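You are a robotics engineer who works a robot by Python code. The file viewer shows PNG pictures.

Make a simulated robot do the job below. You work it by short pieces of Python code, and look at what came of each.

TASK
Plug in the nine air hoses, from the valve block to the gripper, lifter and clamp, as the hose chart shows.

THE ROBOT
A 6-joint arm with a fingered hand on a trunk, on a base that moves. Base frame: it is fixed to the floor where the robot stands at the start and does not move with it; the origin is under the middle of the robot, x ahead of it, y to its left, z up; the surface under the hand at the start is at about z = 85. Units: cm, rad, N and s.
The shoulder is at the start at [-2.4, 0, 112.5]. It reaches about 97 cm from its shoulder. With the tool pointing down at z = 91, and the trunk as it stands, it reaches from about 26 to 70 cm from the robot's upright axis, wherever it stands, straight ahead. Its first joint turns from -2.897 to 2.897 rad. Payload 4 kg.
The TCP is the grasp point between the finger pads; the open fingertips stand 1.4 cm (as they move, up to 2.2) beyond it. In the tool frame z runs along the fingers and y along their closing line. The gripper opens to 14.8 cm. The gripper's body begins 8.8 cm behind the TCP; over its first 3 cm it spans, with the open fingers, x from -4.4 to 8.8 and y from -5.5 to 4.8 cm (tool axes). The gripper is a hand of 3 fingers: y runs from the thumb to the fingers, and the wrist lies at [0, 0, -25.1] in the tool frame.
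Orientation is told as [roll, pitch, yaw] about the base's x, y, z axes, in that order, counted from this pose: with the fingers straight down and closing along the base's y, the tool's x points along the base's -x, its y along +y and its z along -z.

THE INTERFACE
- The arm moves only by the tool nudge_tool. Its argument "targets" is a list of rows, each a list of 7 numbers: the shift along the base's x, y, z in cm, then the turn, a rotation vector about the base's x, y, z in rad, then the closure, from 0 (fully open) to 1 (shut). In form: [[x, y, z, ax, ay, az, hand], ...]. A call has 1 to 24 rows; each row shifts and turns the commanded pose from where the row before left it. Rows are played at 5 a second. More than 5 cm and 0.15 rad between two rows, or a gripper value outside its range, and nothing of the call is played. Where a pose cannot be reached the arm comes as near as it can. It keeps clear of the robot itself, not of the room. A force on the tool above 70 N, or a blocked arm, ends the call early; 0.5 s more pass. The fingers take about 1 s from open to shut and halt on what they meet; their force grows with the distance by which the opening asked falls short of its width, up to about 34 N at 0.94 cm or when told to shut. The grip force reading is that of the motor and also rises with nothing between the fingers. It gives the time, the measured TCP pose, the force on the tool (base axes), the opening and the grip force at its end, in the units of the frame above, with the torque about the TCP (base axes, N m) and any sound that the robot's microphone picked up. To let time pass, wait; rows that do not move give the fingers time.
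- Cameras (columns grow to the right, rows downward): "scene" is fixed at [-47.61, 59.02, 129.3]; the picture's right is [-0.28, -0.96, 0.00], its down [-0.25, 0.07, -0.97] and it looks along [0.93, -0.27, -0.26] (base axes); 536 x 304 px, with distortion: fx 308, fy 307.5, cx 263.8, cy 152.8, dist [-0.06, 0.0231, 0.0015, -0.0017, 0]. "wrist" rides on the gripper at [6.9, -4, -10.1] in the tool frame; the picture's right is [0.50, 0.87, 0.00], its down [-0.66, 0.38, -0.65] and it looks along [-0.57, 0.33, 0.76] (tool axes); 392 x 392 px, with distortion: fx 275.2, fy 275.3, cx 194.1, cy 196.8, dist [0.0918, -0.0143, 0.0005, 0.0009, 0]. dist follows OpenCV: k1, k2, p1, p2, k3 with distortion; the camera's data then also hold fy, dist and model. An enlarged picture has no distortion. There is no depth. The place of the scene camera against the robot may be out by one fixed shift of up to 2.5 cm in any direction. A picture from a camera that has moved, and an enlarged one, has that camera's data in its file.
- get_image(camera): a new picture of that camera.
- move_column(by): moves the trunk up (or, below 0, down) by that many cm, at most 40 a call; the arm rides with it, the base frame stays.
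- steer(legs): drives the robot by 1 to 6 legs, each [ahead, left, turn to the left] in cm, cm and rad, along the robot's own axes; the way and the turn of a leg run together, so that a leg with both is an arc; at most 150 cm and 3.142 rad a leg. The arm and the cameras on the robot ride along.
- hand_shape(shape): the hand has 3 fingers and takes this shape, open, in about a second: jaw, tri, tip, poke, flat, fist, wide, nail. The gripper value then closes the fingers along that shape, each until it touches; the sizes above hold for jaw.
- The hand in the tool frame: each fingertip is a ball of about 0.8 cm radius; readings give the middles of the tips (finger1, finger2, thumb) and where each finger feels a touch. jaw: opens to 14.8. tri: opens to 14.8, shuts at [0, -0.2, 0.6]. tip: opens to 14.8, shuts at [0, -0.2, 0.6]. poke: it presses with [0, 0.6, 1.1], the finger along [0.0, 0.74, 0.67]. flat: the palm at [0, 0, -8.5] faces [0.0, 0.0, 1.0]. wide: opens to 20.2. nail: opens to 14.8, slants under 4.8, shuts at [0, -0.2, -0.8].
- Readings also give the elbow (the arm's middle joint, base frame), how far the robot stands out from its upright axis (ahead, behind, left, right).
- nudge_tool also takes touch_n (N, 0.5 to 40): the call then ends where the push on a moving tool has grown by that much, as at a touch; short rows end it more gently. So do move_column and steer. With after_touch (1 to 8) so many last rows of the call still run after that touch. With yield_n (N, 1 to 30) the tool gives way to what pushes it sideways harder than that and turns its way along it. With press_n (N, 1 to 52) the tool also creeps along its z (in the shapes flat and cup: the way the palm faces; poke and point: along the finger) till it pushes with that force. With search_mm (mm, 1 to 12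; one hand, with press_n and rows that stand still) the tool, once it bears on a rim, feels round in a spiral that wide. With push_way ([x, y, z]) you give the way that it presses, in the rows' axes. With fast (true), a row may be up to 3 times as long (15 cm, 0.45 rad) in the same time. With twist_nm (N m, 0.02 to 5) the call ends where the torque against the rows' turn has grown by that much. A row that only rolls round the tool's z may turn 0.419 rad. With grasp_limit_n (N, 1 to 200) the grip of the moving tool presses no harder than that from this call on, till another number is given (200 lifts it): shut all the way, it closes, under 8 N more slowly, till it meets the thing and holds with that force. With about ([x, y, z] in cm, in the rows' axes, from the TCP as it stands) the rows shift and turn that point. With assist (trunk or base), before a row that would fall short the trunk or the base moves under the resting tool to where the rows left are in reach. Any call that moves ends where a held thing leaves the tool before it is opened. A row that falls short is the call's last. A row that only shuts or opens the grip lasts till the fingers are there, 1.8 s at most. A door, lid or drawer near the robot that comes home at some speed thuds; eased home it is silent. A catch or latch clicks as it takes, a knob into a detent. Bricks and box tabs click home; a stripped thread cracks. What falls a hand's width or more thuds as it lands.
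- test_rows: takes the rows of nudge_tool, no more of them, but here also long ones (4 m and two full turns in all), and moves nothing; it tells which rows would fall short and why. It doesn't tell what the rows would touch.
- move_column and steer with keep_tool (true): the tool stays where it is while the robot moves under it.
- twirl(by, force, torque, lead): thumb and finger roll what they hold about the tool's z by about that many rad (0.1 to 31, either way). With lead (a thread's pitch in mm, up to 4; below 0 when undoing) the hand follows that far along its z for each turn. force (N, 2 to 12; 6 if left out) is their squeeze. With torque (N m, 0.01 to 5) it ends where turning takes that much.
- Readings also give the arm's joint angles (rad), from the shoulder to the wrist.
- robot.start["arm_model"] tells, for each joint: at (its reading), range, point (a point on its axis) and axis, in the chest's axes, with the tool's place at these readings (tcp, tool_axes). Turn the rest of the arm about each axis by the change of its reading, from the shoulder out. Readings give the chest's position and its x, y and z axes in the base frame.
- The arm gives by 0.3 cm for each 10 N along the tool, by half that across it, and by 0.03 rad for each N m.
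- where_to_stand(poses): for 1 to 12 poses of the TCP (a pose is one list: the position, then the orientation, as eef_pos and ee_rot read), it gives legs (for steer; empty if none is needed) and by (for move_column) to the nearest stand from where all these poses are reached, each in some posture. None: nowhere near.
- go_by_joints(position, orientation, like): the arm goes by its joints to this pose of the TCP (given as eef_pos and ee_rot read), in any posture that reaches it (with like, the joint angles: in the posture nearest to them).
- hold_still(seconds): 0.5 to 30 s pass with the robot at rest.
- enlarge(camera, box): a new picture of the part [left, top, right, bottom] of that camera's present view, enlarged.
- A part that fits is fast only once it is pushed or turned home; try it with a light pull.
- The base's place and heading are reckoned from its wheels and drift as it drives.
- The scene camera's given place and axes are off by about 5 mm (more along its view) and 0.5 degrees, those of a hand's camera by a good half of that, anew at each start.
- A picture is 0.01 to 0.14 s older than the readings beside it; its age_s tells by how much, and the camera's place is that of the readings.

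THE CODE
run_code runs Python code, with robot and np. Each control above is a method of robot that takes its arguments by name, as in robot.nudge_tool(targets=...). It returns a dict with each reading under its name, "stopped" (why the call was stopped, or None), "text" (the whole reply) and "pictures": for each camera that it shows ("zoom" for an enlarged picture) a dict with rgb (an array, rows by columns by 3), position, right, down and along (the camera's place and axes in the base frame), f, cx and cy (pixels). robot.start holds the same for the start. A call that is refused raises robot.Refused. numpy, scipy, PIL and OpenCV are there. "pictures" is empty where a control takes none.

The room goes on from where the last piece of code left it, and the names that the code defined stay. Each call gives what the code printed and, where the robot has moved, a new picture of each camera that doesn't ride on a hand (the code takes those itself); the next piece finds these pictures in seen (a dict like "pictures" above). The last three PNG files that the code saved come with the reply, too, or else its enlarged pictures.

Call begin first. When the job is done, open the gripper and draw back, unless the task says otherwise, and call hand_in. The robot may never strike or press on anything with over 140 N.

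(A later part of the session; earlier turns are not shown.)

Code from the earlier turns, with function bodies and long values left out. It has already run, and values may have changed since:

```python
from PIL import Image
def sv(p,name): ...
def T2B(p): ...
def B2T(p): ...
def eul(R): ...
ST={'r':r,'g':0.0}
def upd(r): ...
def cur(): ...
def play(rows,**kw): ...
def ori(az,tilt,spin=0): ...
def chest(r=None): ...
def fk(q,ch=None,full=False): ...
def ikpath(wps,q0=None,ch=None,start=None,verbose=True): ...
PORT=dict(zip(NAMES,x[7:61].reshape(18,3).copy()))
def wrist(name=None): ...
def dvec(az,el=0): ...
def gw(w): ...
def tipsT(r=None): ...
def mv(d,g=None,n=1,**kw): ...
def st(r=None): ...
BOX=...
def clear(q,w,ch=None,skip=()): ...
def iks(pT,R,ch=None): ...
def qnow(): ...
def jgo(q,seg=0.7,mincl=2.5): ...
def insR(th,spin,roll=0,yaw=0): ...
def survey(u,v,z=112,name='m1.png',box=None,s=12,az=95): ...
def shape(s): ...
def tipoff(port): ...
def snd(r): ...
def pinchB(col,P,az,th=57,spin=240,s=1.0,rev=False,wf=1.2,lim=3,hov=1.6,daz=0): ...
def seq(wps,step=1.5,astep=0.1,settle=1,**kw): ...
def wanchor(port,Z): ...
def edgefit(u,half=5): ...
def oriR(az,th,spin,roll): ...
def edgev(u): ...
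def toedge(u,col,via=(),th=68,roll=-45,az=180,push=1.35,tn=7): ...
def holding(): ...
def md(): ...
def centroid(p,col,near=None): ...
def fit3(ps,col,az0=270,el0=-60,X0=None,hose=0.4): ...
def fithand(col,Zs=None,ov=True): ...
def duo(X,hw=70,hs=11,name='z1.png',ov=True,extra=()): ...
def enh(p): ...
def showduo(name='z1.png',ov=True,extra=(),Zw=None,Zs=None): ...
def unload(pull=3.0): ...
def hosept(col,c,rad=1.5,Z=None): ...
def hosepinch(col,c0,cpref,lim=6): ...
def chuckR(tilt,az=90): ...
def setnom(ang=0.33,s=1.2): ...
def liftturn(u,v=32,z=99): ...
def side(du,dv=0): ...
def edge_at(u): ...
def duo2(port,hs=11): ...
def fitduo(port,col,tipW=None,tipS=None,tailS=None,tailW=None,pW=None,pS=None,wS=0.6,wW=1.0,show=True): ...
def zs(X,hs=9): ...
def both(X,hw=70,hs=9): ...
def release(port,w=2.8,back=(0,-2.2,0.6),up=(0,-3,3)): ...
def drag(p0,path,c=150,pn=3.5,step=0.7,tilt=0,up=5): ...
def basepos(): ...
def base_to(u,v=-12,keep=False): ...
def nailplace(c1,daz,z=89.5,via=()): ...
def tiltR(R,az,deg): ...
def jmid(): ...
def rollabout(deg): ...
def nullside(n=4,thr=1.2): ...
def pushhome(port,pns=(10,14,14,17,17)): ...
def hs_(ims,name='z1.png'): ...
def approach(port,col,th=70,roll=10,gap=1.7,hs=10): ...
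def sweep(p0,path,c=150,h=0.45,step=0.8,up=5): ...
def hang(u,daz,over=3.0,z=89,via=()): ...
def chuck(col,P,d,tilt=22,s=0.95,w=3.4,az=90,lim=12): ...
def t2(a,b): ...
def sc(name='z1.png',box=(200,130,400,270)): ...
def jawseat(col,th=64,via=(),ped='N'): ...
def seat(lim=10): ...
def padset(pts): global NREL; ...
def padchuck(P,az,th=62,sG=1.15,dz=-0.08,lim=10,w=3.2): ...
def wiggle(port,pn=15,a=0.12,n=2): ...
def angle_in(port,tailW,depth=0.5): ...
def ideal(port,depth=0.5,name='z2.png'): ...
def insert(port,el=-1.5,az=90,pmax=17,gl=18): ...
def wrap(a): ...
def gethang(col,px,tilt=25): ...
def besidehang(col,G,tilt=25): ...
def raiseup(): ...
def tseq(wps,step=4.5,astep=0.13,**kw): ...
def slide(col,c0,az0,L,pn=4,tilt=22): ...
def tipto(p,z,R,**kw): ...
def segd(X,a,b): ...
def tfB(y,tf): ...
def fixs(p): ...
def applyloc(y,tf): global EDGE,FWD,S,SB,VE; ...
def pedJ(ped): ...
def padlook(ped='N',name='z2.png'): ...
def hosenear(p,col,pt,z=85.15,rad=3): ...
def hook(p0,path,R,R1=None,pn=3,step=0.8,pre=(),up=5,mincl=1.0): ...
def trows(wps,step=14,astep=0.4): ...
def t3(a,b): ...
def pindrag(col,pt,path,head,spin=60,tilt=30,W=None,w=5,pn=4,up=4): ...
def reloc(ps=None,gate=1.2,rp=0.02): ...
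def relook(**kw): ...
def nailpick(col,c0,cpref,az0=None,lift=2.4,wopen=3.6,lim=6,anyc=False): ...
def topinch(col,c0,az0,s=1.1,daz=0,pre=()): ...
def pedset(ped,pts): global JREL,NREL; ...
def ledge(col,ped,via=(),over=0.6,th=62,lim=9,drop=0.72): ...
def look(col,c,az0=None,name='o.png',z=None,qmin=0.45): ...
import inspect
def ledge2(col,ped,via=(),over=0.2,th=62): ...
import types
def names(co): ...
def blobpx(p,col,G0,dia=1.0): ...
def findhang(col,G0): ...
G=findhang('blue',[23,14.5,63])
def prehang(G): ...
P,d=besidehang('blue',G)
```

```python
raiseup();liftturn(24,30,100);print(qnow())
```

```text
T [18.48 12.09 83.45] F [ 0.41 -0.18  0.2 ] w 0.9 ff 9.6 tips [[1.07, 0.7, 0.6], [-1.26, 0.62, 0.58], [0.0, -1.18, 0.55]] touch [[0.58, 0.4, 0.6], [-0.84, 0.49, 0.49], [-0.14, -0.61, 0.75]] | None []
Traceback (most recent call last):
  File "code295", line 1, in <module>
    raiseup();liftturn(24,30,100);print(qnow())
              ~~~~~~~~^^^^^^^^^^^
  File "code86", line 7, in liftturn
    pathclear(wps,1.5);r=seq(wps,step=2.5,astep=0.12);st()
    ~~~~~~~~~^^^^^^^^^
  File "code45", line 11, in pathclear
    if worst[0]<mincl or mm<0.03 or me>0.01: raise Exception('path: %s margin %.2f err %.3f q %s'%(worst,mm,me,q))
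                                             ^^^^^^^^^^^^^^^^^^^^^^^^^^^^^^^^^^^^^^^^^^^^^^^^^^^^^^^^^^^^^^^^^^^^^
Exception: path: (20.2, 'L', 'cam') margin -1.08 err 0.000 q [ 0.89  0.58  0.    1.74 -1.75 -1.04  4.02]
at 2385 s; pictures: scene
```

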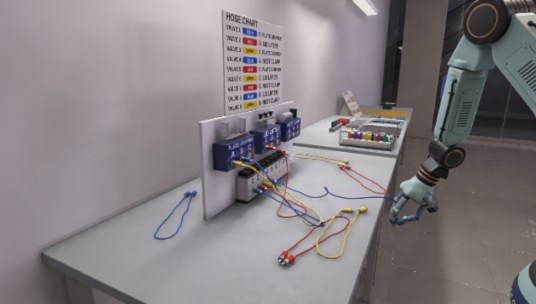

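```python
X0=B2T(cur()[0]);print(qnow(),chest()[0],basepos())
def lt(u,v,z):
    X0=B2T(cur()[0]);return [(np.array([X0[0],min(X0[1],13.5),88.]),chuckR(8)),(np.array([X0[0],19,96.]),ori(235,0,240)),(np.array([(X0[0]+u)/2,26,z]),ori(170,22,240)),(np.array([u,v,z]),ori(115,55,240))]
print(ikpath(lt(24,30,100)))
print(ikpath(lt(14,32,99)))
```

```text
[ 0.81  0.5   0.    2.33 -1.29 -0.42  0.57] [-21.59 -15.89 111.09] [ -6.85 -19.8 ]
  q [ 0.71  0.38  0.    2.17 -2.66 -0.41  2.04] margin 0.20 err 0.000 minq6 0.33 elbow [  4.33  -4.7  141.67] wrist [ 18.47   8.6  112.83]
  q [ 0.59  0.37  0.    1.83 -3.03 -0.82  3.12] margin -0.17 err 0.000 minq6 0.33 elbow [  2.39  -3.85 141.77] wrist [ 18.47  19.   121.07]
  q [ 0.72  0.62  0.    1.33 -2.7  -1.31  4.03] margin -1.03 err 0.000 minq6 0.33 elbow [  9.13   0.04 135.93] wrist [ 30.48  24.37 123.25]
  q [ 0.89  0.58  0.    1.74 -1.75 -1.04  4.02] margin -1.08 err 0.000 minq6 0.33 elbow [ 11.35  -3.54 137.43] wrist [ 32.68  11.39 114.38]
(array([ 0.89,  0.58,  0.  ,  1.74, -1.75, -1.04,  4.02]), np.float64(-1.0848107398376898), np.float64(7.160171636047992e-05), np.float64(0.3254917794776766))
  q [ 0.71  0.38  0.    2.17 -2.66 -0.41  2.04] margin 0.20 err 0.000 minq6 0.33 elbow [  4.33  -4.7  141.67] wrist [ 18.47   8.6  112.83]
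  q [ 0.59  0.37  0.    1.83 -3.03 -0.82  3.12] margin -0.17 err 0.000 minq6 0.33 elbow [  2.39  -3.85 141.77] wrist [ 18.47  19.   121.07]
  q [ 0.65  0.54  0.    1.48 -2.68 -1.21  4.06] margin -1.05 err 0.000 minq6 0.33 elbow [  6.51  -0.34 137.69] wrist [ 25.48  24.37 122.25]
  q [ 0.71  0.48  0.    1.95 -1.55 -0.91  3.91] margin -1.08 err 0.000 minq6 0.33 elbow [  6.39  -2.69 139.56] wrist [ 22.68  13.39 113.38]
(array([ 0.71,  0.48,  0.  ,  1.95, -1.55, -0.91,  3.91]), np.float64(-1.081216262287664), np.float64(7.160171636047992e-05), np.float64(0.3254917794776766))
at 2385 s; pictures: none, as the robot has not moved
```

```python
w1=[(np.array([18.5,13,90.]),chuckR(22)),(np.array([18.5,22,100.]),chuckR(25))]
q1,mm,me,ms=ikpath(w1)
q2=[q for q in iks(np.array([22,32,102.]),ori(100,55,240)) if q[5]>0][0];print(q2)
for t in np.linspace(0,1,11):
    q=q1+(q2-q1)*t;p,Rr=fk(q);print('%.1f'%t,B2T(p),'z',B2T(Rr[:,2]),'dV4 %.0f'%np.linalg.norm(B2T(p)-PORT['V4']),clear(q,1.5))
```

```text
q [ 0.79  0.32  0.    2.29 -1.9  -0.38  1.23] margin 0.24 err 0.000 minq6 0.38 elbow [  4.04  -7.02 143.03] wrist [ 18.5    3.61 113.25]
  q [ 0.69  0.21  0.    2.04 -2.4  -0.53  1.9 ] margin 0.24 err 0.000 minq6 0.38 elbow [  0.52  -8.66 144.7 ] wrist [ 18.5   11.41 122.72]
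[0.79 0.44 0.   1.92 1.66 0.8  0.89]
0.0 [ 18.5  22.  100. ] z [ 0.    0.42 -0.91] dV4 36 (13.07, 'table', 'tip')
0.1 [ 21.82  26.14 101.93] z [ 0.1   0.58 -0.81] dV4 33 (14.8, 'table', 'tip')
0.2 [ 26.45  27.53 103.29] z [ 0.26  0.63 -0.73] dV4 33 (16.09, 'table', 'tip')
0.3 [ 30.83  26.35 103.32] z [ 0.41  0.58 -0.7 ] dV4 36 (16.14, 'table', 'tip')
0.4 [ 33.53  23.54 101.84] z [ 0.49  0.47 -0.74] dV4 39 (14.78, 'table', 'tip')
0.5 [33.73 20.55 99.29] z [ 0.47  0.35 -0.81] dV4 41 (12.43, 'table', 'tip')
0.6 [31.47 18.81 96.6 ] z [ 0.35  0.28 -0.9 ] dV4 41 (9.94, 'table', 'tip')
0.7 [27.68 19.32 94.83] z [ 0.17  0.3  -0.94] dV4 39 (8.04, 'table', 'tip')
0.8 [23.83 22.27 94.93] z [-0.01  0.41 -0.91] dV4 35 (8.08, 'table', 'tip')
0.9 [21.53 26.98 97.37] z [-0.13  0.6  -0.79] dV4 31 (10.53, 'table', 'tip')
1.0 [ 22.  32. 102.] z [-0.14  0.81 -0.57] dV4 28 (15.28, 'table', 'tip')
at 2385 s; pictures: none, as the robot has not moved
```

```python
r=seq(w1,step=2.5,settle=1);st();jgo(q2,seg=0.6);st();print(qnow())
```

```text
T [18.52 21.97 99.88] F [0.22 0.05 0.  ] w 1.0 ff 9.9 tips [[1.07, 0.7, 0.6], [-1.11, 0.71, 0.52], [0.02, -1.1, 0.42]] touch [[0.59, 0.46, 0.59], [-0.76, 0.55, 0.55], [-0.08, -0.63, 0.66]] | None []
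Traceback (most recent call last):
  File "code298", line 1, in <module>
    r=seq(w1,step=2.5,settle=1);st();jgo(q2,seg=0.6);st();print(qnow())
                                     ~~~^^^^^^^^^^^^
  File "code31", line 50, in jgo
    r=upd(robot.go_by_joints(position=[float(a) for a in p],orientation=[float(a) for a in eul(R)],like=[float(a) for a in qq]))
          ~~~~~~~~~~~~~~~~~~^^^^^^^^^^^^^^^^^^^^^^^^^^^^^^^^^^^^^^^^^^^^^^^^^^^^^^^^^^^^^^^^^^^^^^^^^^^^^^^^^^^^^^^^^^^^^^^^^^^
Refused: it found no way there; nothing moved
at 2390 s; pictures: scene
```

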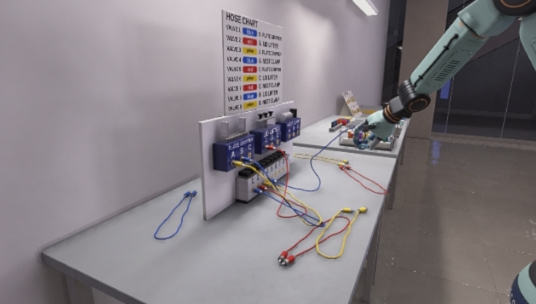

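```python
st();qa=qnow();print(qa,q2)
for t in np.linspace(0,1,9):
    q=qa+(q2-qa)*t;p,Rr=fk(q);print('%.2f'%t,q,B2T(p))
```

```text
T [ 30.13  26.91 103.57] F [-0.5  -0.03  0.3 ] w 1.01 ff 9.7 tips [[1.07, 0.7, 0.6], [-1.09, 0.66, 0.52], [0.02, -1.1, 0.42]] touch [[0.68, 0.42, 0.54], [-0.84, 0.55, 0.51], [-0.19, -0.58, 0.62]] | None []
[ 0.72  0.27  0.    2.   -1.26 -0.15  1.64] [0.79 0.44 0.   1.92 1.66 0.8  0.89]
0.00 [ 0.72  0.27  0.    2.   -1.26 -0.15  1.64] [ 30.17  26.84 103.61]
0.12 [ 0.73  0.29  0.    1.99 -0.9  -0.03  1.54] [ 33.03  24.54 102.54]
0.25 [ 0.73  0.31  0.    1.98 -0.53  0.09  1.45] [ 33.98  21.75 100.46]
0.38 [ 0.74  0.33  0.    1.97 -0.17  0.2   1.35] [32.85 19.54 97.94]
0.50 [0.75 0.35 0.   1.96 0.2  0.32 1.26] [30.04 18.83 95.75]
0.62 [0.76 0.37 0.   1.95 0.56 0.44 1.17] [26.43 20.1  94.65]
0.75 [0.77 0.4  0.   1.94 0.93 0.56 1.07] [23.19 23.25 95.23]
0.88 [0.78 0.42 0.   1.93 1.29 0.68 0.98] [21.45 27.62 97.71]
1.00 [0.79 0.44 0.   1.92 1.66 0.8  0.89] [ 22.03  32.11 101.93]
at 2390 s; pictures: none, as the robot has not moved
```

```python
def jto(qq):
    p,Rr=fk(qq);return upd(robot.go_by_joints(position=[float(a) for a in p],orientation=[float(a) for a in eul(Rr)],like=[float(a) for a in qq]))
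for t in (0.6,0.5,0.4,0.7):
    try:
        r=jto(qa+(q2-qa)*t);print(t,qnow(),r['stopped']);break
    except robot.Refused as e: print(t,e)
st()
```

```text
0.6 it found no way there; nothing moved
0.5 it found no way there; nothing moved
0.4 it found no way there; nothing moved
0.7 it found no way there; nothing moved
T [ 30.13  26.91 103.57] F [-0.5  -0.03  0.3 ] w 1.01 ff 9.7 tips [[1.07, 0.7, 0.6], [-1.09, 0.66, 0.52], [0.02, -1.1, 0.42]] touch [[0.68, 0.42, 0.54], [-0.84, 0.55, 0.51], [-0.19, -0.58, 0.62]] | None []
at 2391 s; pictures: scene
```

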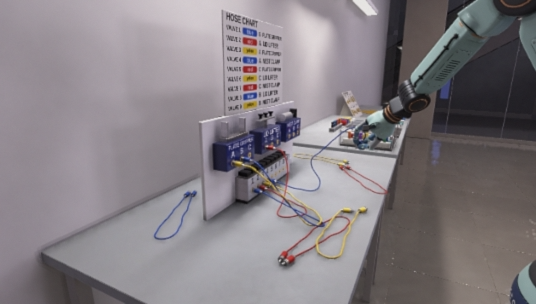

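```python
def jfollow(qb,dq=0.12,**kw):
    qa=qnow();n_=int(np.ceil(np.abs(qb-qa).max()/dq));p0,Ra=fk(qa);pc,Rc=cur();off=pc-p0;wps=[]
    for k in range(1,n_+1):
        p,Rr=fk(qa+(qb-qa)*k/n_);wps.append((B2T(p+off),Rr))
    r=seq(wps,step=4.8,astep=0.145,settle=1,**kw);print('q',qnow(),'want',qb);return r
qb=qa.copy();qb[5]=0.3;print(B2T(fk(qb)[0]),clear(qb,1.5))
jfollow(qb,dq=0.11);st()
```

```text
[ 36.61  17.66 102.93] (15.7, 'table', 'tip')
q [ 0.72  0.27  0.    2.01 -1.27  0.3   1.64] want [ 0.72  0.27  0.    2.   -1.26  0.3   1.64]
T [ 36.63  17.46 102.81] F [0.58 0.09 0.6 ] w 1.01 ff 10.4 tips [[1.07, 0.7, 0.6], [-1.09, 0.66, 0.52], [0.02, -1.1, 0.42]] touch [[0.58, 0.46, 0.63], [-0.74, 0.5, 0.43], [-0.07, -0.63, 0.61]] | None []
at 2392 s; pictures: scene
```

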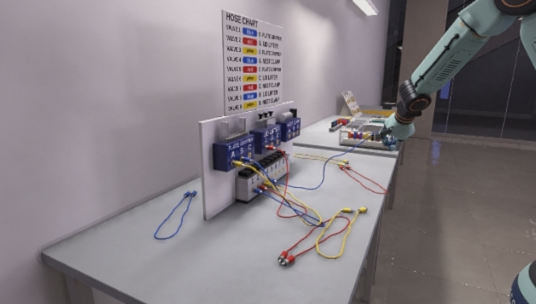

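```python
qa=qnow();print(min(B2T(fk(qa+(q2-qa)*t)[0])[2] for t in np.linspace(0,1,11)),max(np.linalg.norm(B2T(fk(qa+(q2-qa)*t)[0])-PORT['V4']) for t in np.linspace(0,1,11)))
qm=(qa+q2)/2;qm[1]-=0.06
jfollow(qm);jfollow(q2);st()
r=tseq([(np.array([30,38,102.]),insR(72,240,5))],step=2.5)
base_to(20,-10,keep=True);st();print(qnow())
```

```text
93.90404224249674 46.3658385045186
q [0.75 0.3  0.   1.95 0.19 0.56 1.28] want [0.75 0.29 0.   1.96 0.2  0.55 1.26]
q [0.79 0.43 0.   1.92 1.66 0.79 0.89] want [0.79 0.44 0.   1.92 1.66 0.8  0.89]
T [ 21.97  31.97 102.2 ] F [-0.4  -0.46  0.1 ] w 1.03 ff 9.7 tips [[1.06, 0.47, 0.59], [-1.18, 0.63, 0.49], [0.02, -1.1, 0.42]] touch [[0.54, 0.35, 0.62], [-0.85, 0.52, 0.51], [-0.06, -0.59, 0.61]] | None []
base [ 20.17 -10.64] 0.901 None
T [ 29.6   37.81 101.71] F [ 0.17 -0.51 -0.3 ] w 1.03 ff 10.3 tips [[1.06, 0.47, 0.59], [-1.23, 0.66, 0.55], [0.02, -1.1, 0.42]] touch [[0.52, 0.32, 0.56], [-0.89, 0.46, 0.53], [-0.15, -0.58, 0.57]] | None []
[0.38 0.3  0.   2.53 2.72 1.12 0.22]
at 2406 s; pictures: scene
```

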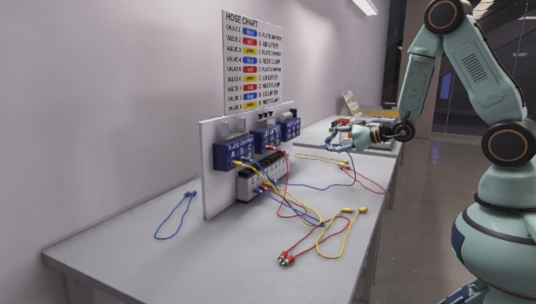

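```python
r=tseq([(np.array([33,41,101.]),insR(74,240,5))],step=2.5,settle=2);relook();sv(wrist(),'w.png')
approach('NA','blue',th=76,roll=5);print(qnow())
```

```text
reloc ['LC', 'V8', 'V9'] of 3 shift [-0.19  0.21 -0.11] rot deg -0.14 rms 0.10
TH -40.02 V5 [20.31 56.38 89.12] edge 17.22
(3.2, 'N', 'tip')
T [ 36.81  51.5  102.01] F [ 0.25  0.17 -0.09] w 1.03 ff 10.0 tips [[0.96, 0.4, 0.59], [-1.23, 0.66, 0.55], [0.02, -1.1, 0.42]] touch [[0.48, 0.38, 0.62], [-0.89, 0.55, 0.52], [-0.11, -0.63, 0.6]] | None []
[0.43 0.52 0.   2.05 2.62 0.96 0.37]
at 2409 s; pictures: scene, w.png, z2.png
```

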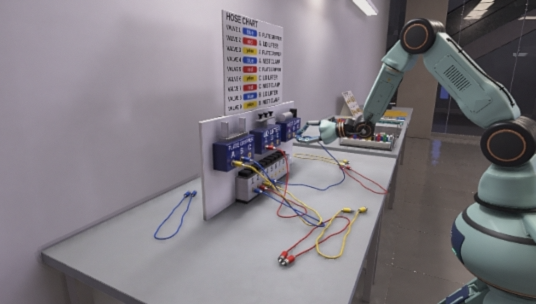

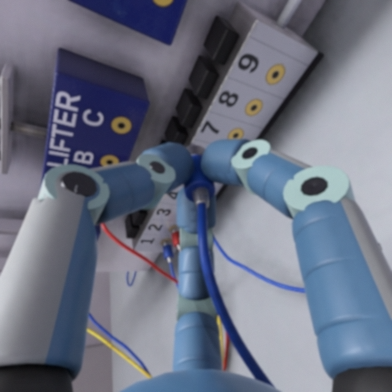

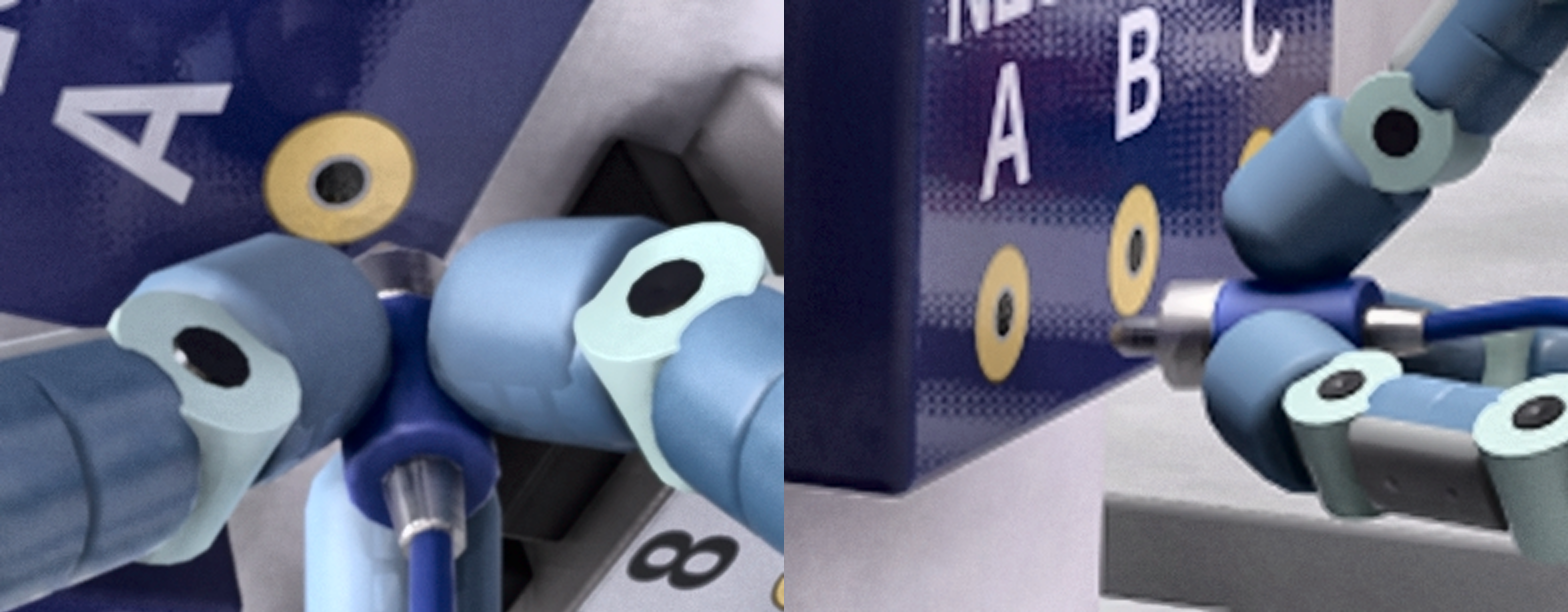

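```python
fitduo('NA','blue',tipS=(1110,337),tailS=(1424,331),tailW=(432,545),pW=(340,180),pS=(1003,313),wS=0.1,wW=0.7)
```

```text
tip-port [ 0.11 -1.57 -0.21] az 89.0 el -7.0 res [ 0.11 -0.27  1.34  0.13 -0.82 -0.09] offW [0.03 0.02 0.  ] s [0.92 0.78 0.92] dist [1.27 1.04 1.34] tool d [ 0.03 -0.13  0.99]
at 2409 s; pictures: z2.png
```

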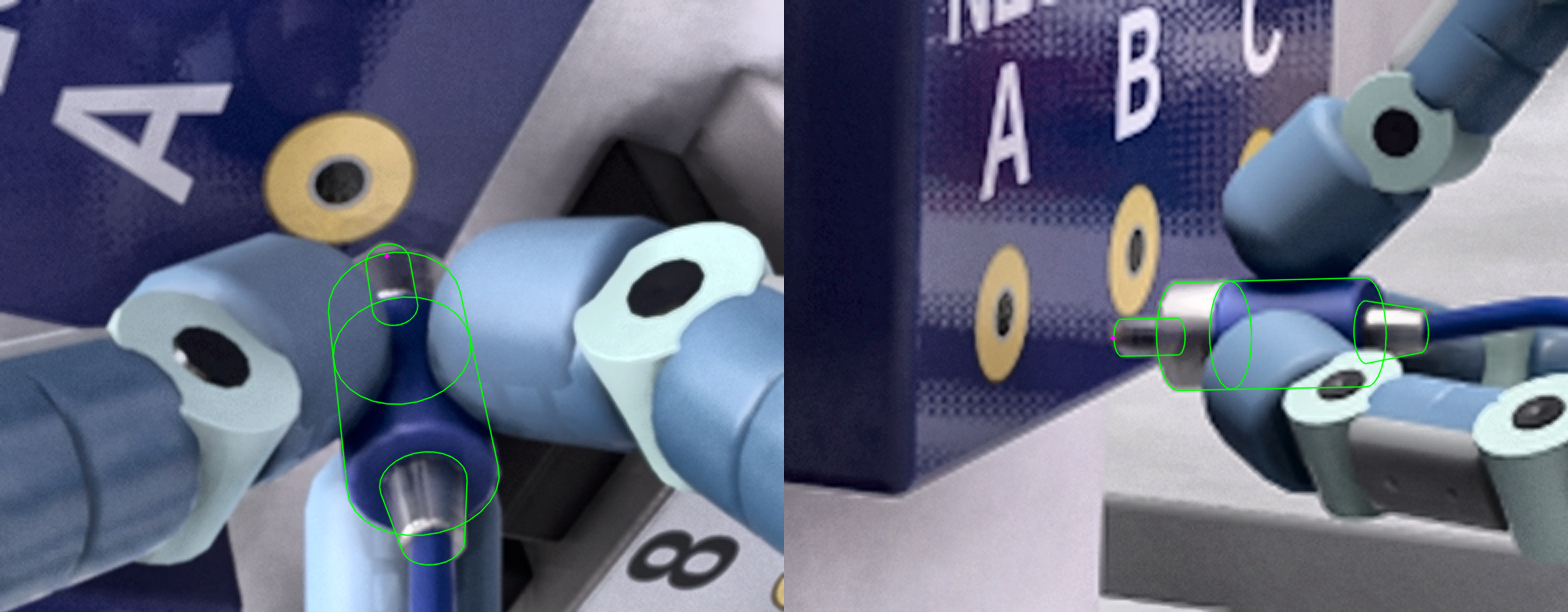

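```python
ok=insert('NA',el=0);print(ok)
if ok: release('NA',w=2.8);st()
```

```text
tip-port [-0.04 -0.72  0.06] [-0.01  1.    0.01]
contact [-0.11  0.39 -0.01] F [ 0.82 -5.37 -0.95] []
10 [-0.05  0.58  0.03] F [ 0.96 -7.55 -0.7 ] w 1.04 [] None
14 [-0.05  1.02  0.11] F [ 1.23 -9.95  0.69] w 1.06 ['heard: snap'] None
True
pull [2.26 5.5  0.12] [-0.06  0.98 -0.01]
T [ 36.64  53.83 101.71] F [ 0.13  0.63 -0.1 ] w 2.94 ff 0.1 tips [[1.94, 1.07, 0.54], [-1.93, 1.09, 0.55], [-0.04, -2.23, 0.48]] touch None | None []
T [ 36.66  48.7  105.26] F [ 0.14 -0.01 -0.2 ] w 2.94 ff 0.0 tips [[1.94, 1.07, 0.54], [-1.93, 1.09, 0.55], [-0.04, -2.23, 0.48]] touch None | None []
at 2431 s; pictures: scene, z1.png, z2.png
```

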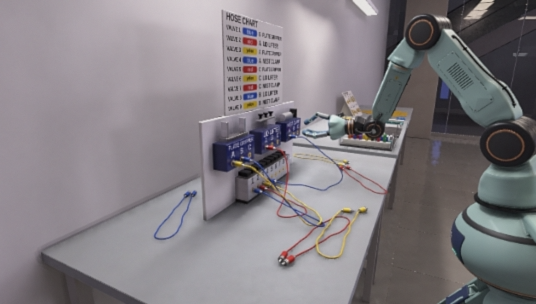

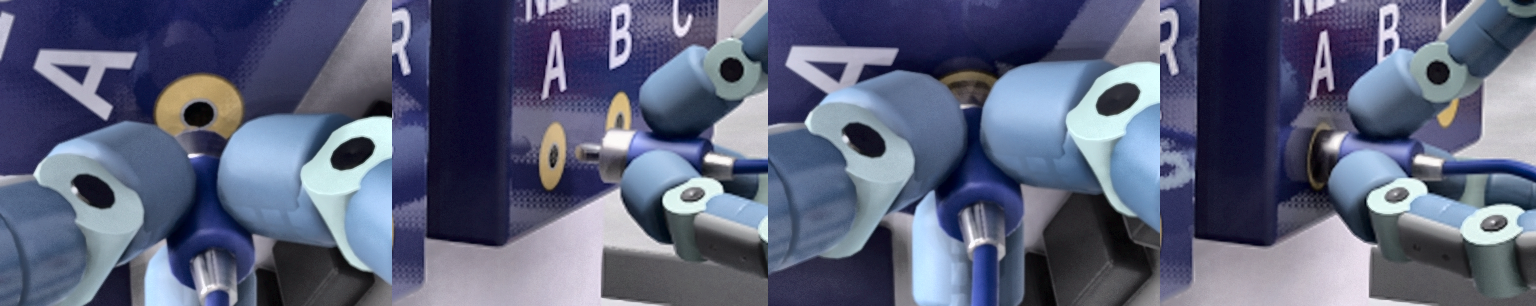

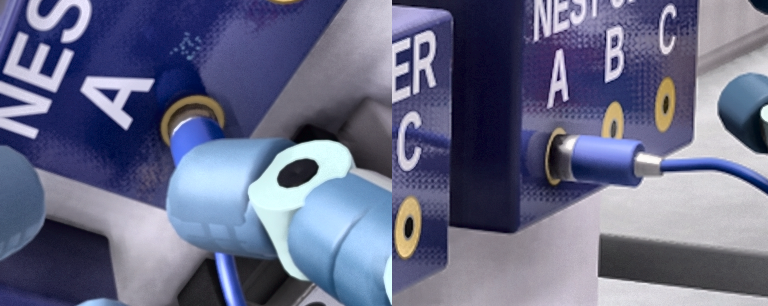

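```python
r=mv([2,-4,5],n=4);survey(48,30,z=114,box=(15,85,14,66),az=85)
```

```text
blue []
red [(53.71, 37.86), (55.46, 35.37)]
yellow [(58.7, 39.69), (64.55, 38.83)]
at 2435 s; pictures: scene, m1.png
```

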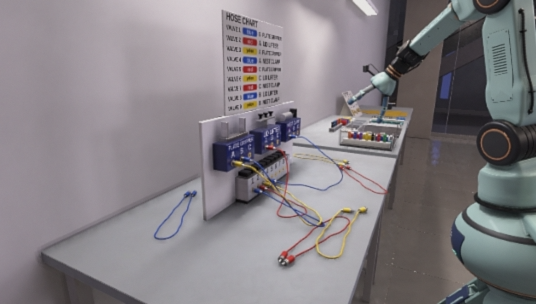

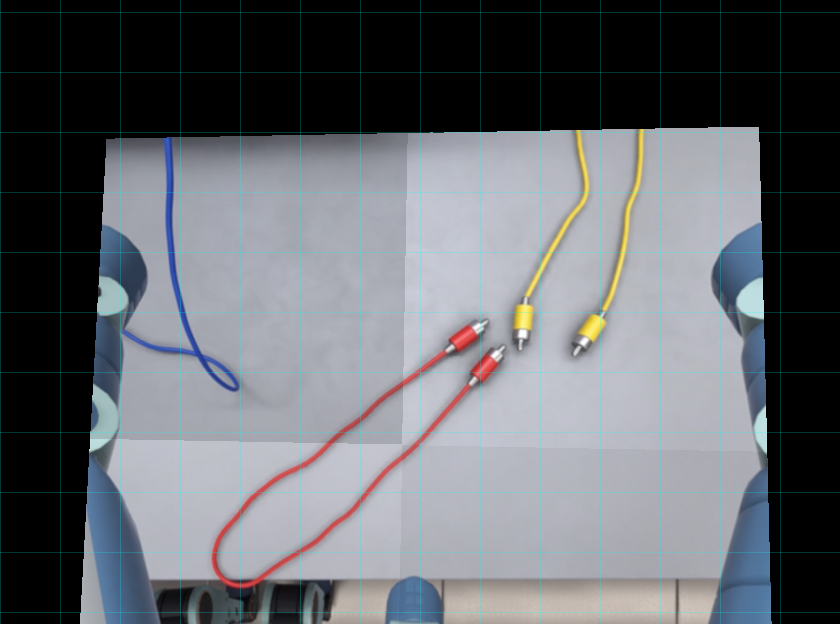

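```python
R=ori(60,30,60);wps=[(np.array([47,30,97.]),R)];print(ikpath(wps+[(np.array([41,32,88.]),R)]))
R=ori(60,30,180);wps=[(np.array([47,30,97.]),R)];print(ikpath(wps+[(np.array([41,32,88.]),R)]))
R=ori(90,30,180);wps=[(np.array([47,30,97.]),R)];print(ikpath(wps+[(np.array([41,32,88.]),R)]))
```

```text
q [ 0.62  0.2   0.    2.21  0.91  0.13 -0.91] margin 0.35 err 0.000 minq6 0.13 elbow [ 26.38   1.29 144.87] wrist [ 40.74  19.14 118.71]
  q [ 0.43  0.39  0.    2.27  3.2   0.18 -3.06] margin -0.34 err 0.000 minq6 0.07 elbow [ 27.17   7.99 141.  ] wrist [ 34.73  21.14 109.71]
(array([ 0.43,  0.39,  0.  ,  2.27,  3.2 ,  0.18, -3.06]), np.float64(-0.3419479390460629), np.float64(4.802870330457405e-05), np.float64(0.07244464893118241))
  q [0.62 0.2  0.   2.21 0.91 0.13 1.18] margin 0.35 err 0.000 minq6 0.13 elbow [ 26.38   1.29 144.87] wrist [ 40.74  19.14 118.71]
  q [ 0.43  0.39  0.    2.27  3.2   0.18 -0.97] margin -0.34 err 0.000 minq6 0.07 elbow [ 27.17   7.99 141.  ] wrist [ 34.73  21.14 109.71]
(array([ 0.43,  0.39,  0.  ,  2.27,  3.2 ,  0.18, -0.97]), np.float64(-0.3420610312785266), np.float64(6.124471903150218e-05), np.float64(0.07242696352307122))
  q [0.77 0.26 0.   2.14 1.14 0.48 0.38] margin 0.43 err 0.000 minq6 0.48 elbow [ 29.2    1.69 144.07] wrist [ 47.    17.46 118.71]
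  q [ 0.6   0.42  0.    2.23  1.85  0.36 -0.23] margin 0.34 err 0.000 minq6 0.36 elbow [ 30.37   7.38 140.53] wrist [ 41.    19.46 109.71]
(array([ 0.6 ,  0.42,  0.  ,  2.23,  1.85,  0.36, -0.23]), np.float64(0.3369595846467739), np.float64(8.573836850973519e-05), np.float64(0.35801822982319015))
at 2435 s; pictures: none, as the robot has not moved
```

```python
R=ori(90,30,180);r=tseq([(np.array([48,32,96.]),R)],settle=2);W=wrist()
pindrag('red',(49.5,34.6),[(46,34.6),(42.5,35.5)],head=90,spin=180,W=W)
survey(48,28,z=108,box=(25,70,14,56),az=90)
```

```text
[49.42 34.71] 35.44717389099725 1
STOPPED stopped in row 4: the force on the tool changed by as much as was asked; the commanded pose now lies on the row's line, as far along as the tool got
[49.42 35.94 85.88] [None, [-3.11, 1.82, 1.27], None]
T [42.53 39.22 87.91] F [ 1.54 -0.28  4.  ] w 4.96 ff 0.1 tips [[2.75, 1.6, 0.55], [-2.88, 1.72, 0.52], [0.08, -3.3, 0.63]] touch [None, [-3.13, 1.63, 1.56], None] | None []
blue []
red [(45.26, 41.75), (55.78, 35.72)]
yellow [(58.89, 39.74), (64.77, 38.87)]
at 2447 s; pictures: scene, z1.png, m1.png
```

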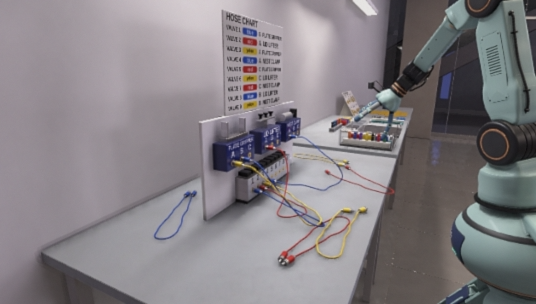

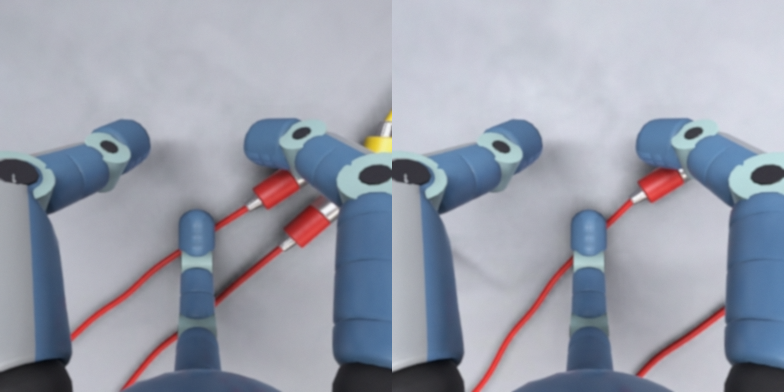

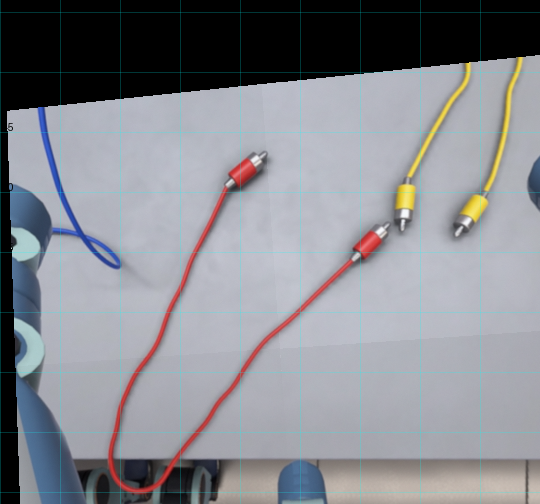

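```python
r=tseq([(np.array([47,42,114.]),ori(90,60,240))],settle=1);padlook('N')
```

```text
at 2454 s; pictures: scene, z2.png
```

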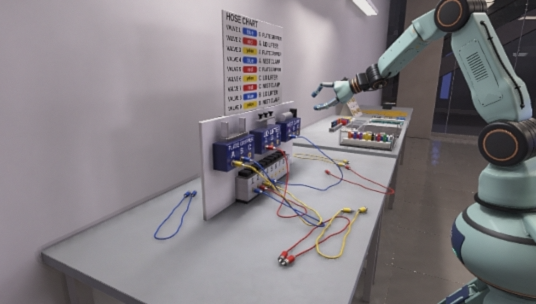

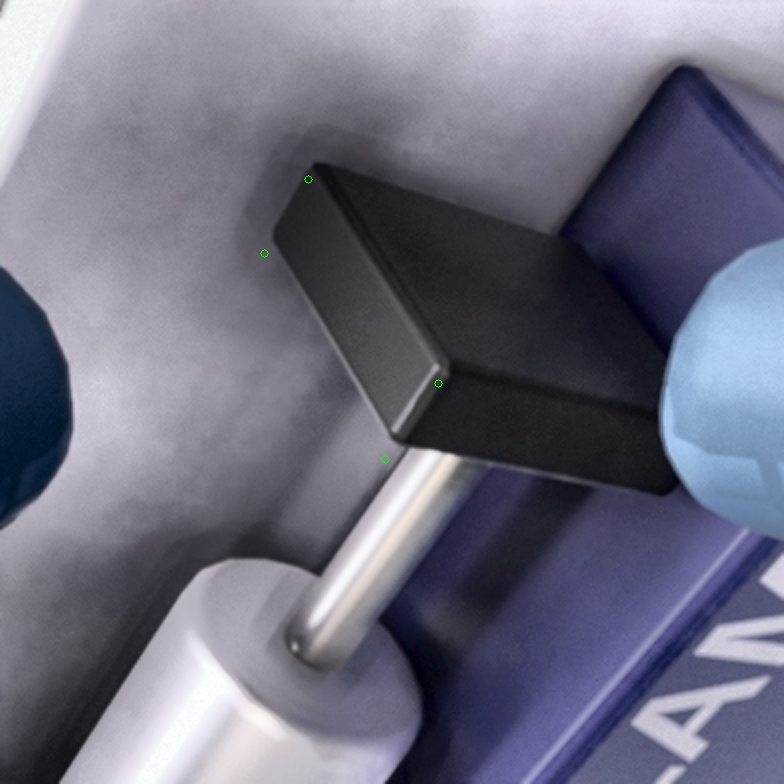

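```python
pedset('N',[(395,441),(450,367),(272,236),(321,161)])
r=tseq([(np.array([46,40,104.]),ori(110,25,200))],settle=0)
P,az,c=nailpick('red',(45.3,41.75),131,az0=41);print(P,az,c)
```

```text
[[ 46.52  57.25 111.58]
 [ 47.39  57.21 111.58]
 [ 46.51  60.24 111.58]
 [ 47.42  60.18 111.58]] shift [ 0.23 -0.04  0.08]
plug red [44.41 41.04 85.68] az 44.0 q 0.91
STOPPED stopped in row 8: the force on the tool changed by as much as was asked; the commanded pose now lies on the row's line, as far along as the tool got
touch z [85.74 85.76 85.72] [None, [-1.93, 1.14, -0.03], None]
T [45.25 42.41 87.12] F [-0.29 -0.12 -0.3 ] w 1.77 ff 6.1 tips [[1.26, 0.57, -1.01], [-1.42, 1.0, -0.79], [-0.09, -1.68, -0.92]] touch [[0.77, 0.64, -0.95], [-0.77, 0.63, -0.95], [-0.09, -1.26, -0.89]] | None []
[44.41 41.04 85.68] 43.95060582422386 133.95060582422386
at 2471 s; pictures: scene, z1.png
```

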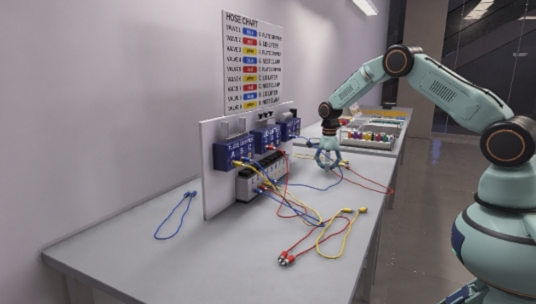

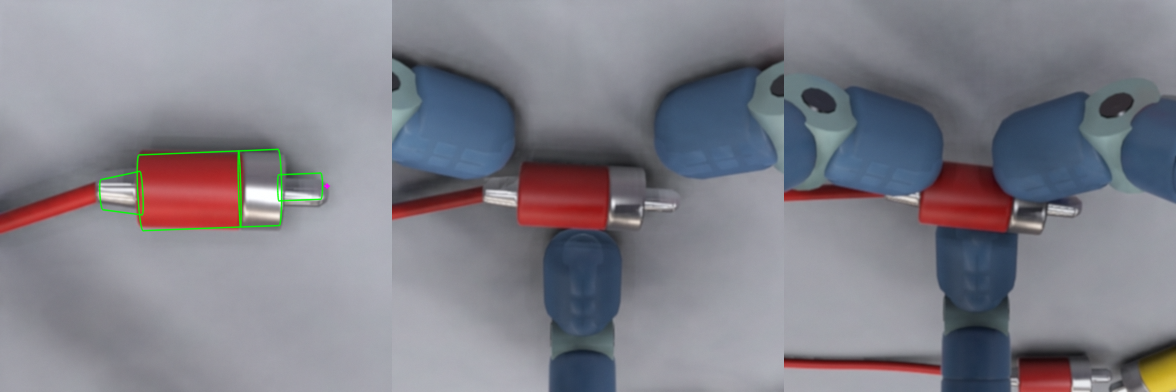

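```python
nailplace((46.5,47),46,z=87.5)
r=tseq([(np.array([46.5,42,95.]),ori(95,45,235))],settle=2)
P,az=look('red',(46.5,47),90,name=None,z=85.68);hs_([ST['ov'],wrist()['rgb']],'z1.png');print(qnow())
```

```text
STOPPED stopped in row 5: the force on the tool changed by as much as was asked; the commanded pose now lies on the row's line, as far along as the tool got
plug red [46.35 45.73 85.68] az 78.0 q 0.92
[0.68 0.48 0.   1.95 1.69 0.57 0.85]
at 2485 s; pictures: scene, z1.png
```

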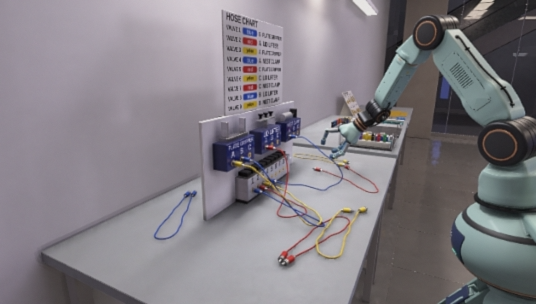

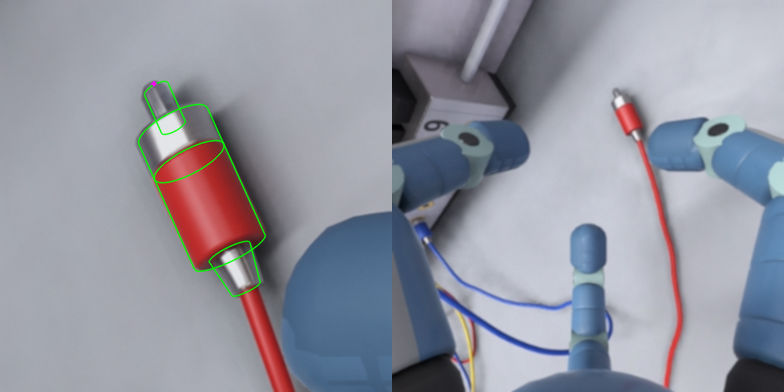

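```python
c=(P+dvec(az))[:2]
topinch('red',c,az,s=0.55);print(ST['ss'],qnow())
```

```text
(array([0.53, 0.65, 0.  , 2.01, 2.69, 0.69, 0.26]), np.float64(0.17106390289038842), np.float64(4.195827646853175e-05), np.float64(0.557158346188291))
plug red [46.6  45.65 85.65] az 77.1 q 0.93
STOPPED stopped in row 6: the force on the tool changed by as much as was asked; the commanded pose now lies on the row's line, as far along as the tool got
touch z [85.93 85.93 88.81] [[2.33, 1.72, 1.04], None, None]
tips z [85.85 85.75 88.12] [[1.92, 1.44, 1.11], [-1.9, 1.56, 1.12], None]
T [46.53 46.24 86.69] F [ 0.12 -0.37  0.4 ] w 1.99 ff 2.9 tips [[1.42, 0.74, 0.43], [-1.29, 0.73, 0.5], [-0.03, -1.54, 0.52]] touch [[0.8, 0.65, 0.48], [-0.78, 0.7, 0.52], None] | None []
tips z [85.83 85.81 87.7 ] s 0.5548257926427961
T [46.64 46.31 87.93] F [-0.41  0.96 -0.5 ] w 1.99 ff 3.5 tips [[1.42, 0.74, 0.43], [-1.42, 0.73, 0.47], [-0.03, -1.54, 0.52]] touch [[0.82, 0.69, 0.49], [-0.65, 0.71, 0.53], None] | None []
tips z [87.07 87.07]
0.5548257926427961 [0.53 0.7  0.   2.   2.73 0.72 0.24]
at 2506 s; pictures: scene, z1.png
```

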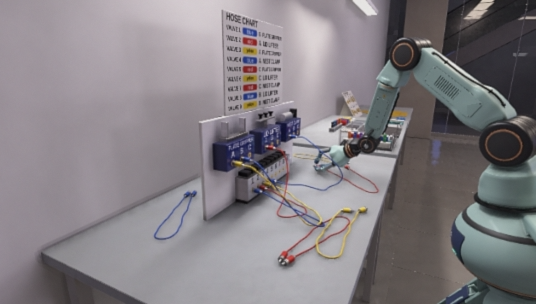

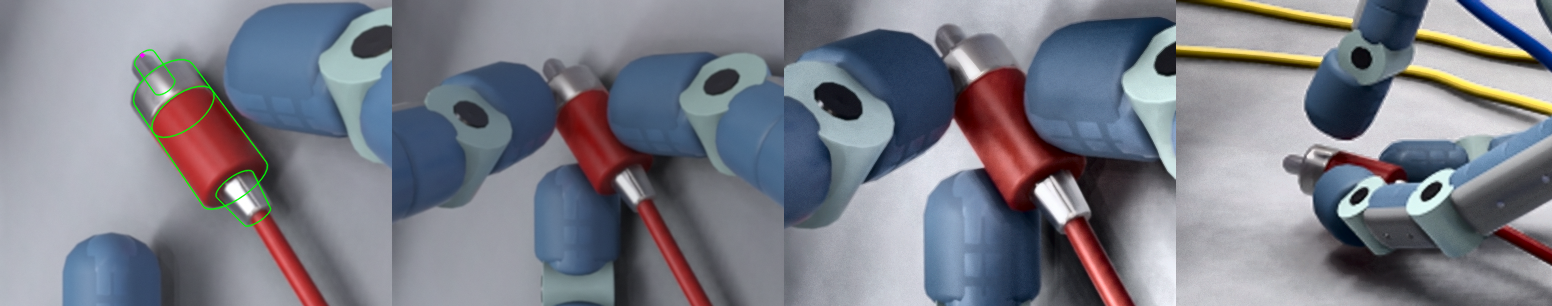

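```python
def ledge_touch(dv=0.1):
    M=ST['M'];J=ST['J']
    for k in range(9):
        e=M+[0,dv,0]-tipsT()[:2].mean(0);e[2]=0
        r=play([list(T2B(e*0.7+[0,0,-0.15]))+[0,0,0,ST['g']]]+[[0,0,0,0,0,0,ST['g']]]*2);mz=(tipsT()[:2].mean(0)-M);Fz=B2T(r['mean force'])[2];print(mz,'Fz %.1f'%Fz,r['gripper_width'])
        if not holding() or Fz>1.0 or mz[2]<0.8: break
    st();ST['ims'].append(both(J+[0,0,0.9],hw=66,hs=6));Image.fromarray(np.vstack(ST['ims']).astype(np.uint8)).save('z2.png')
via=[(np.array([46.8,46,97.]),ori(84,58,240)),(np.array([47,48,108.]),ori(88,60,240)),(np.array([47,50,114.]),ori(90,62,240))]
ledge2('red','N',via=via,over=0.0);ledge_touch()
```

```text
T [ 46.95  57.6  113.9 ] F [ 0.21  0.08 -0.32] w 1.07 ff 0.0 tips [[1.21, 0.69, 0.55], [-1.23, 0.7, 0.58], [0.01, -1.43, 0.52]] touch None | None ['heard: thud']
Traceback (most recent call last):
  File "code313", line 9, in <module>
    ledge2('red','N',via=via,over=0.0);ledge_touch()
    ~~~~~~^^^^^^^^^^^^^^^^^^^^^^^^^^^^
  File "code264", line 6, in ledge2
    if not holding(): raise Exception('lost on the way')
                      ^^^^^^^^^^^^^^^^^^^^^^^^^^^^^^^^^^
Exception: lost on the way
at 2512 s; pictures: scene
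```

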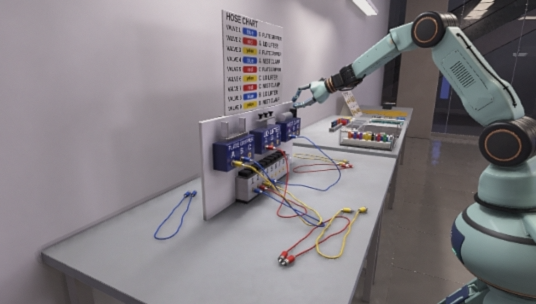

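```python
r=mv([0,-8,2],n=3);survey(48,30,z=114,box=(20,80,14,62),az=85)
```

```text
blue []
red [(57.53, 37.98), (58.57, 35.22)]
yellow [(59.57, 39.64), (64.49, 38.87)]
at 2515 s; pictures: scene, m1.png
```

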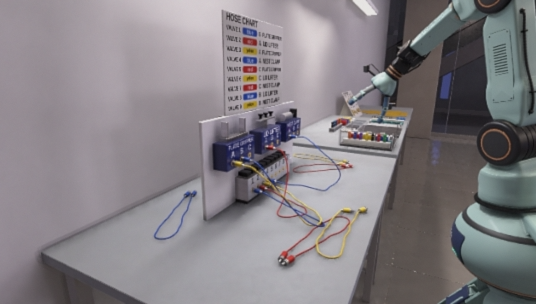

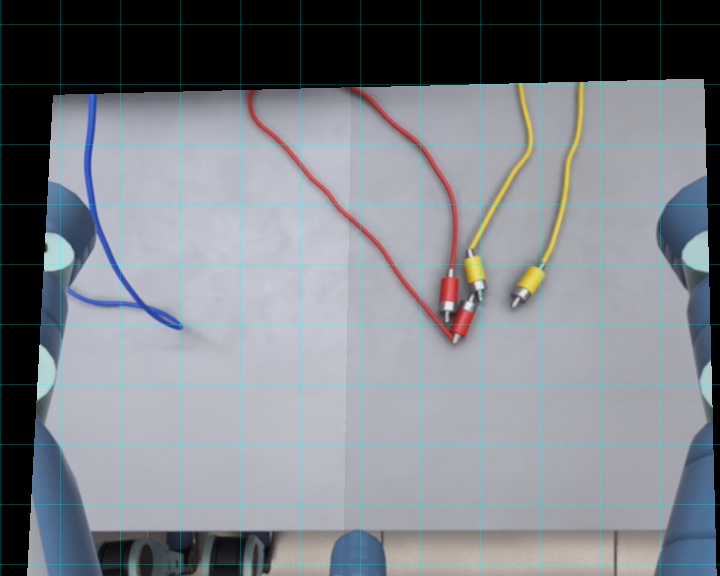

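```python
R=ori(90,30,180);r=tseq([(np.array([53,35,96.]),R)],settle=2);W=wrist()
pindrag('red',(54.3,38.2),[(50,33),(45,29)],head=90,spin=180,W=W)
survey(50,26,z=108,box=(25,75,14,56),az=90)
```

```text
[54.24 38.19] 129.0021585595939 1
STOPPED stopped in row 4: the force on the tool changed by as much as was asked; the commanded pose now lies on the row's line, as far along as the tool got
[54.08 39.36 85.9 ] [None, [-3.24, 1.79, 1.28], None]
T [44.82 32.99 87.96] F [ 1.41 -0.12  5.1 ] w 4.96 ff 0.1 tips [[2.77, 1.59, 0.59], [-2.89, 1.64, 0.6], [0.0, -3.27, 0.61]] touch [None, [-2.99, 1.73, 1.4], None] | None []
blue []
red [(58.61, 37.74), (50.82, 26.02)]
yellow [(59.59, 39.81), (64.59, 38.97)]
at 2528 s; pictures: scene, z1.png, m1.png
```

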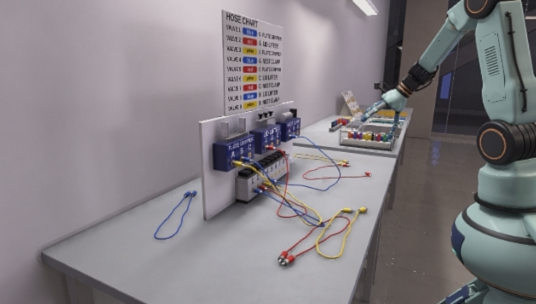

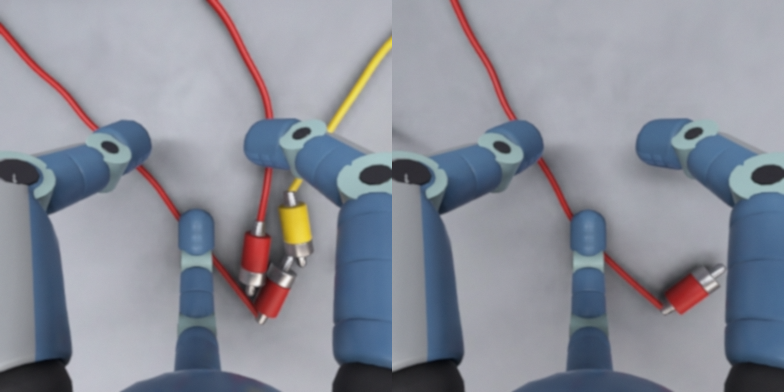

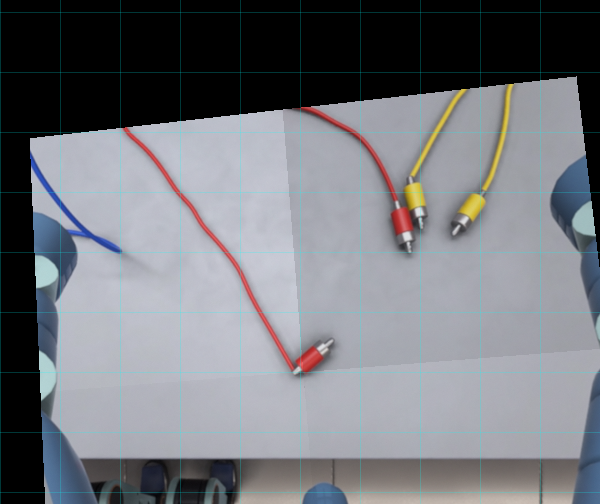

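```python
R=ori(90,30,180);r=tseq([(np.array([47,27,96.]),R)],settle=2);W=wrist()
pindrag('red',(48.2,27.4),[(45,26),(41,25.5)],head=90,spin=180,W=W)
survey(46,24,z=106,box=(25,75,14,56),az=90)
```

```text
[48.11 27.37] 119.9722609077269 1
STOPPED stopped in row 4: the force on the tool changed by as much as was asked; the commanded pose now lies on the row's line, as far along as the tool got
[48.34 28.56 85.64] [None, [-3.13, 1.82, 1.21], None]
T [41.43 29.23 87.97] F [2.1  0.46 4.7 ] w 4.95 ff 0.0 tips [[2.85, 1.73, 0.6], [-2.98, 1.58, 0.64], [-0.01, -3.29, 0.58]] touch [None, [-3.03, 1.78, 1.5], None] | None []
blue []
red [(58.54, 37.83), (43.01, 23.54)]
yellow [(59.54, 39.95), (64.6, 39.19)]
at 2539 s; pictures: scene, z1.png, m1.png
```

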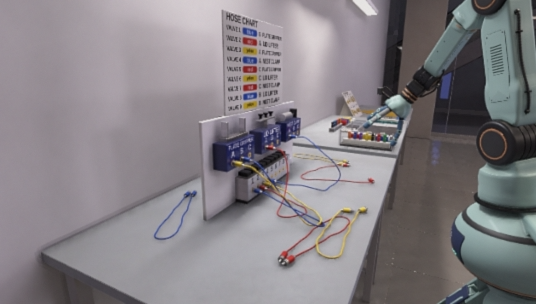

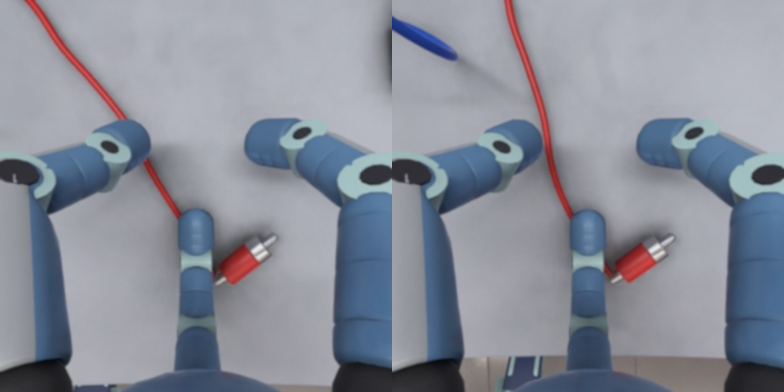

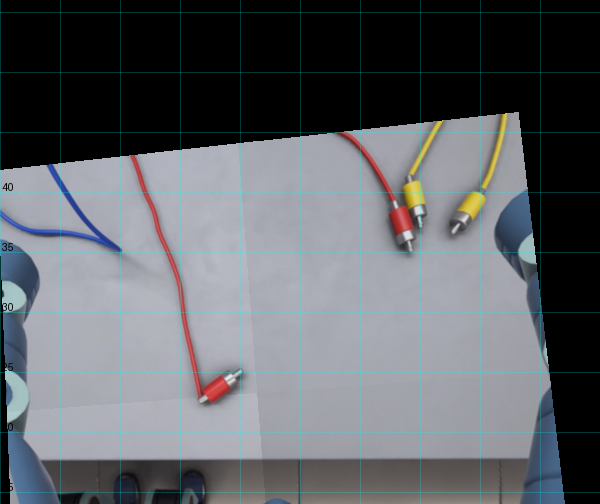

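```python
R=ori(100,25,180)
hook((43.4,27.4),[(44.6,24.8),(45.0,22.9)],R,pn=2,step=0.5,up=5)
mv([0,0,0],g=gw(8),n=3);survey(46,24,z=106,box=(25,75,14,56),az=90)
```

```text
(22.95, 'N', 'cam')
STOPPED stopped in row 5: the force on the tool changed by as much as was asked; the commanded pose now lies on the row's line, as far along as the tool got
tips [[44.   28.69 86.79]
 [43.51 27.34 86.3 ]
 [42.25 28.43 86.87]]
T [44.87 23.3  86.75] F [-0.16  0.65  0.9 ] w 0.3 ff 0.1 tips [[0.78, 0.49, 0.54], [-0.66, 0.57, 0.53], [-0.03, -1.08, 0.49]] touch [None, [-0.77, 0.58, 1.25], None] | None []
blue []
red [(58.5, 37.79), (43.13, 20.92)]
yellow [(59.51, 39.92), (64.55, 39.17)]
at 2556 s; pictures: scene, m1.png
```

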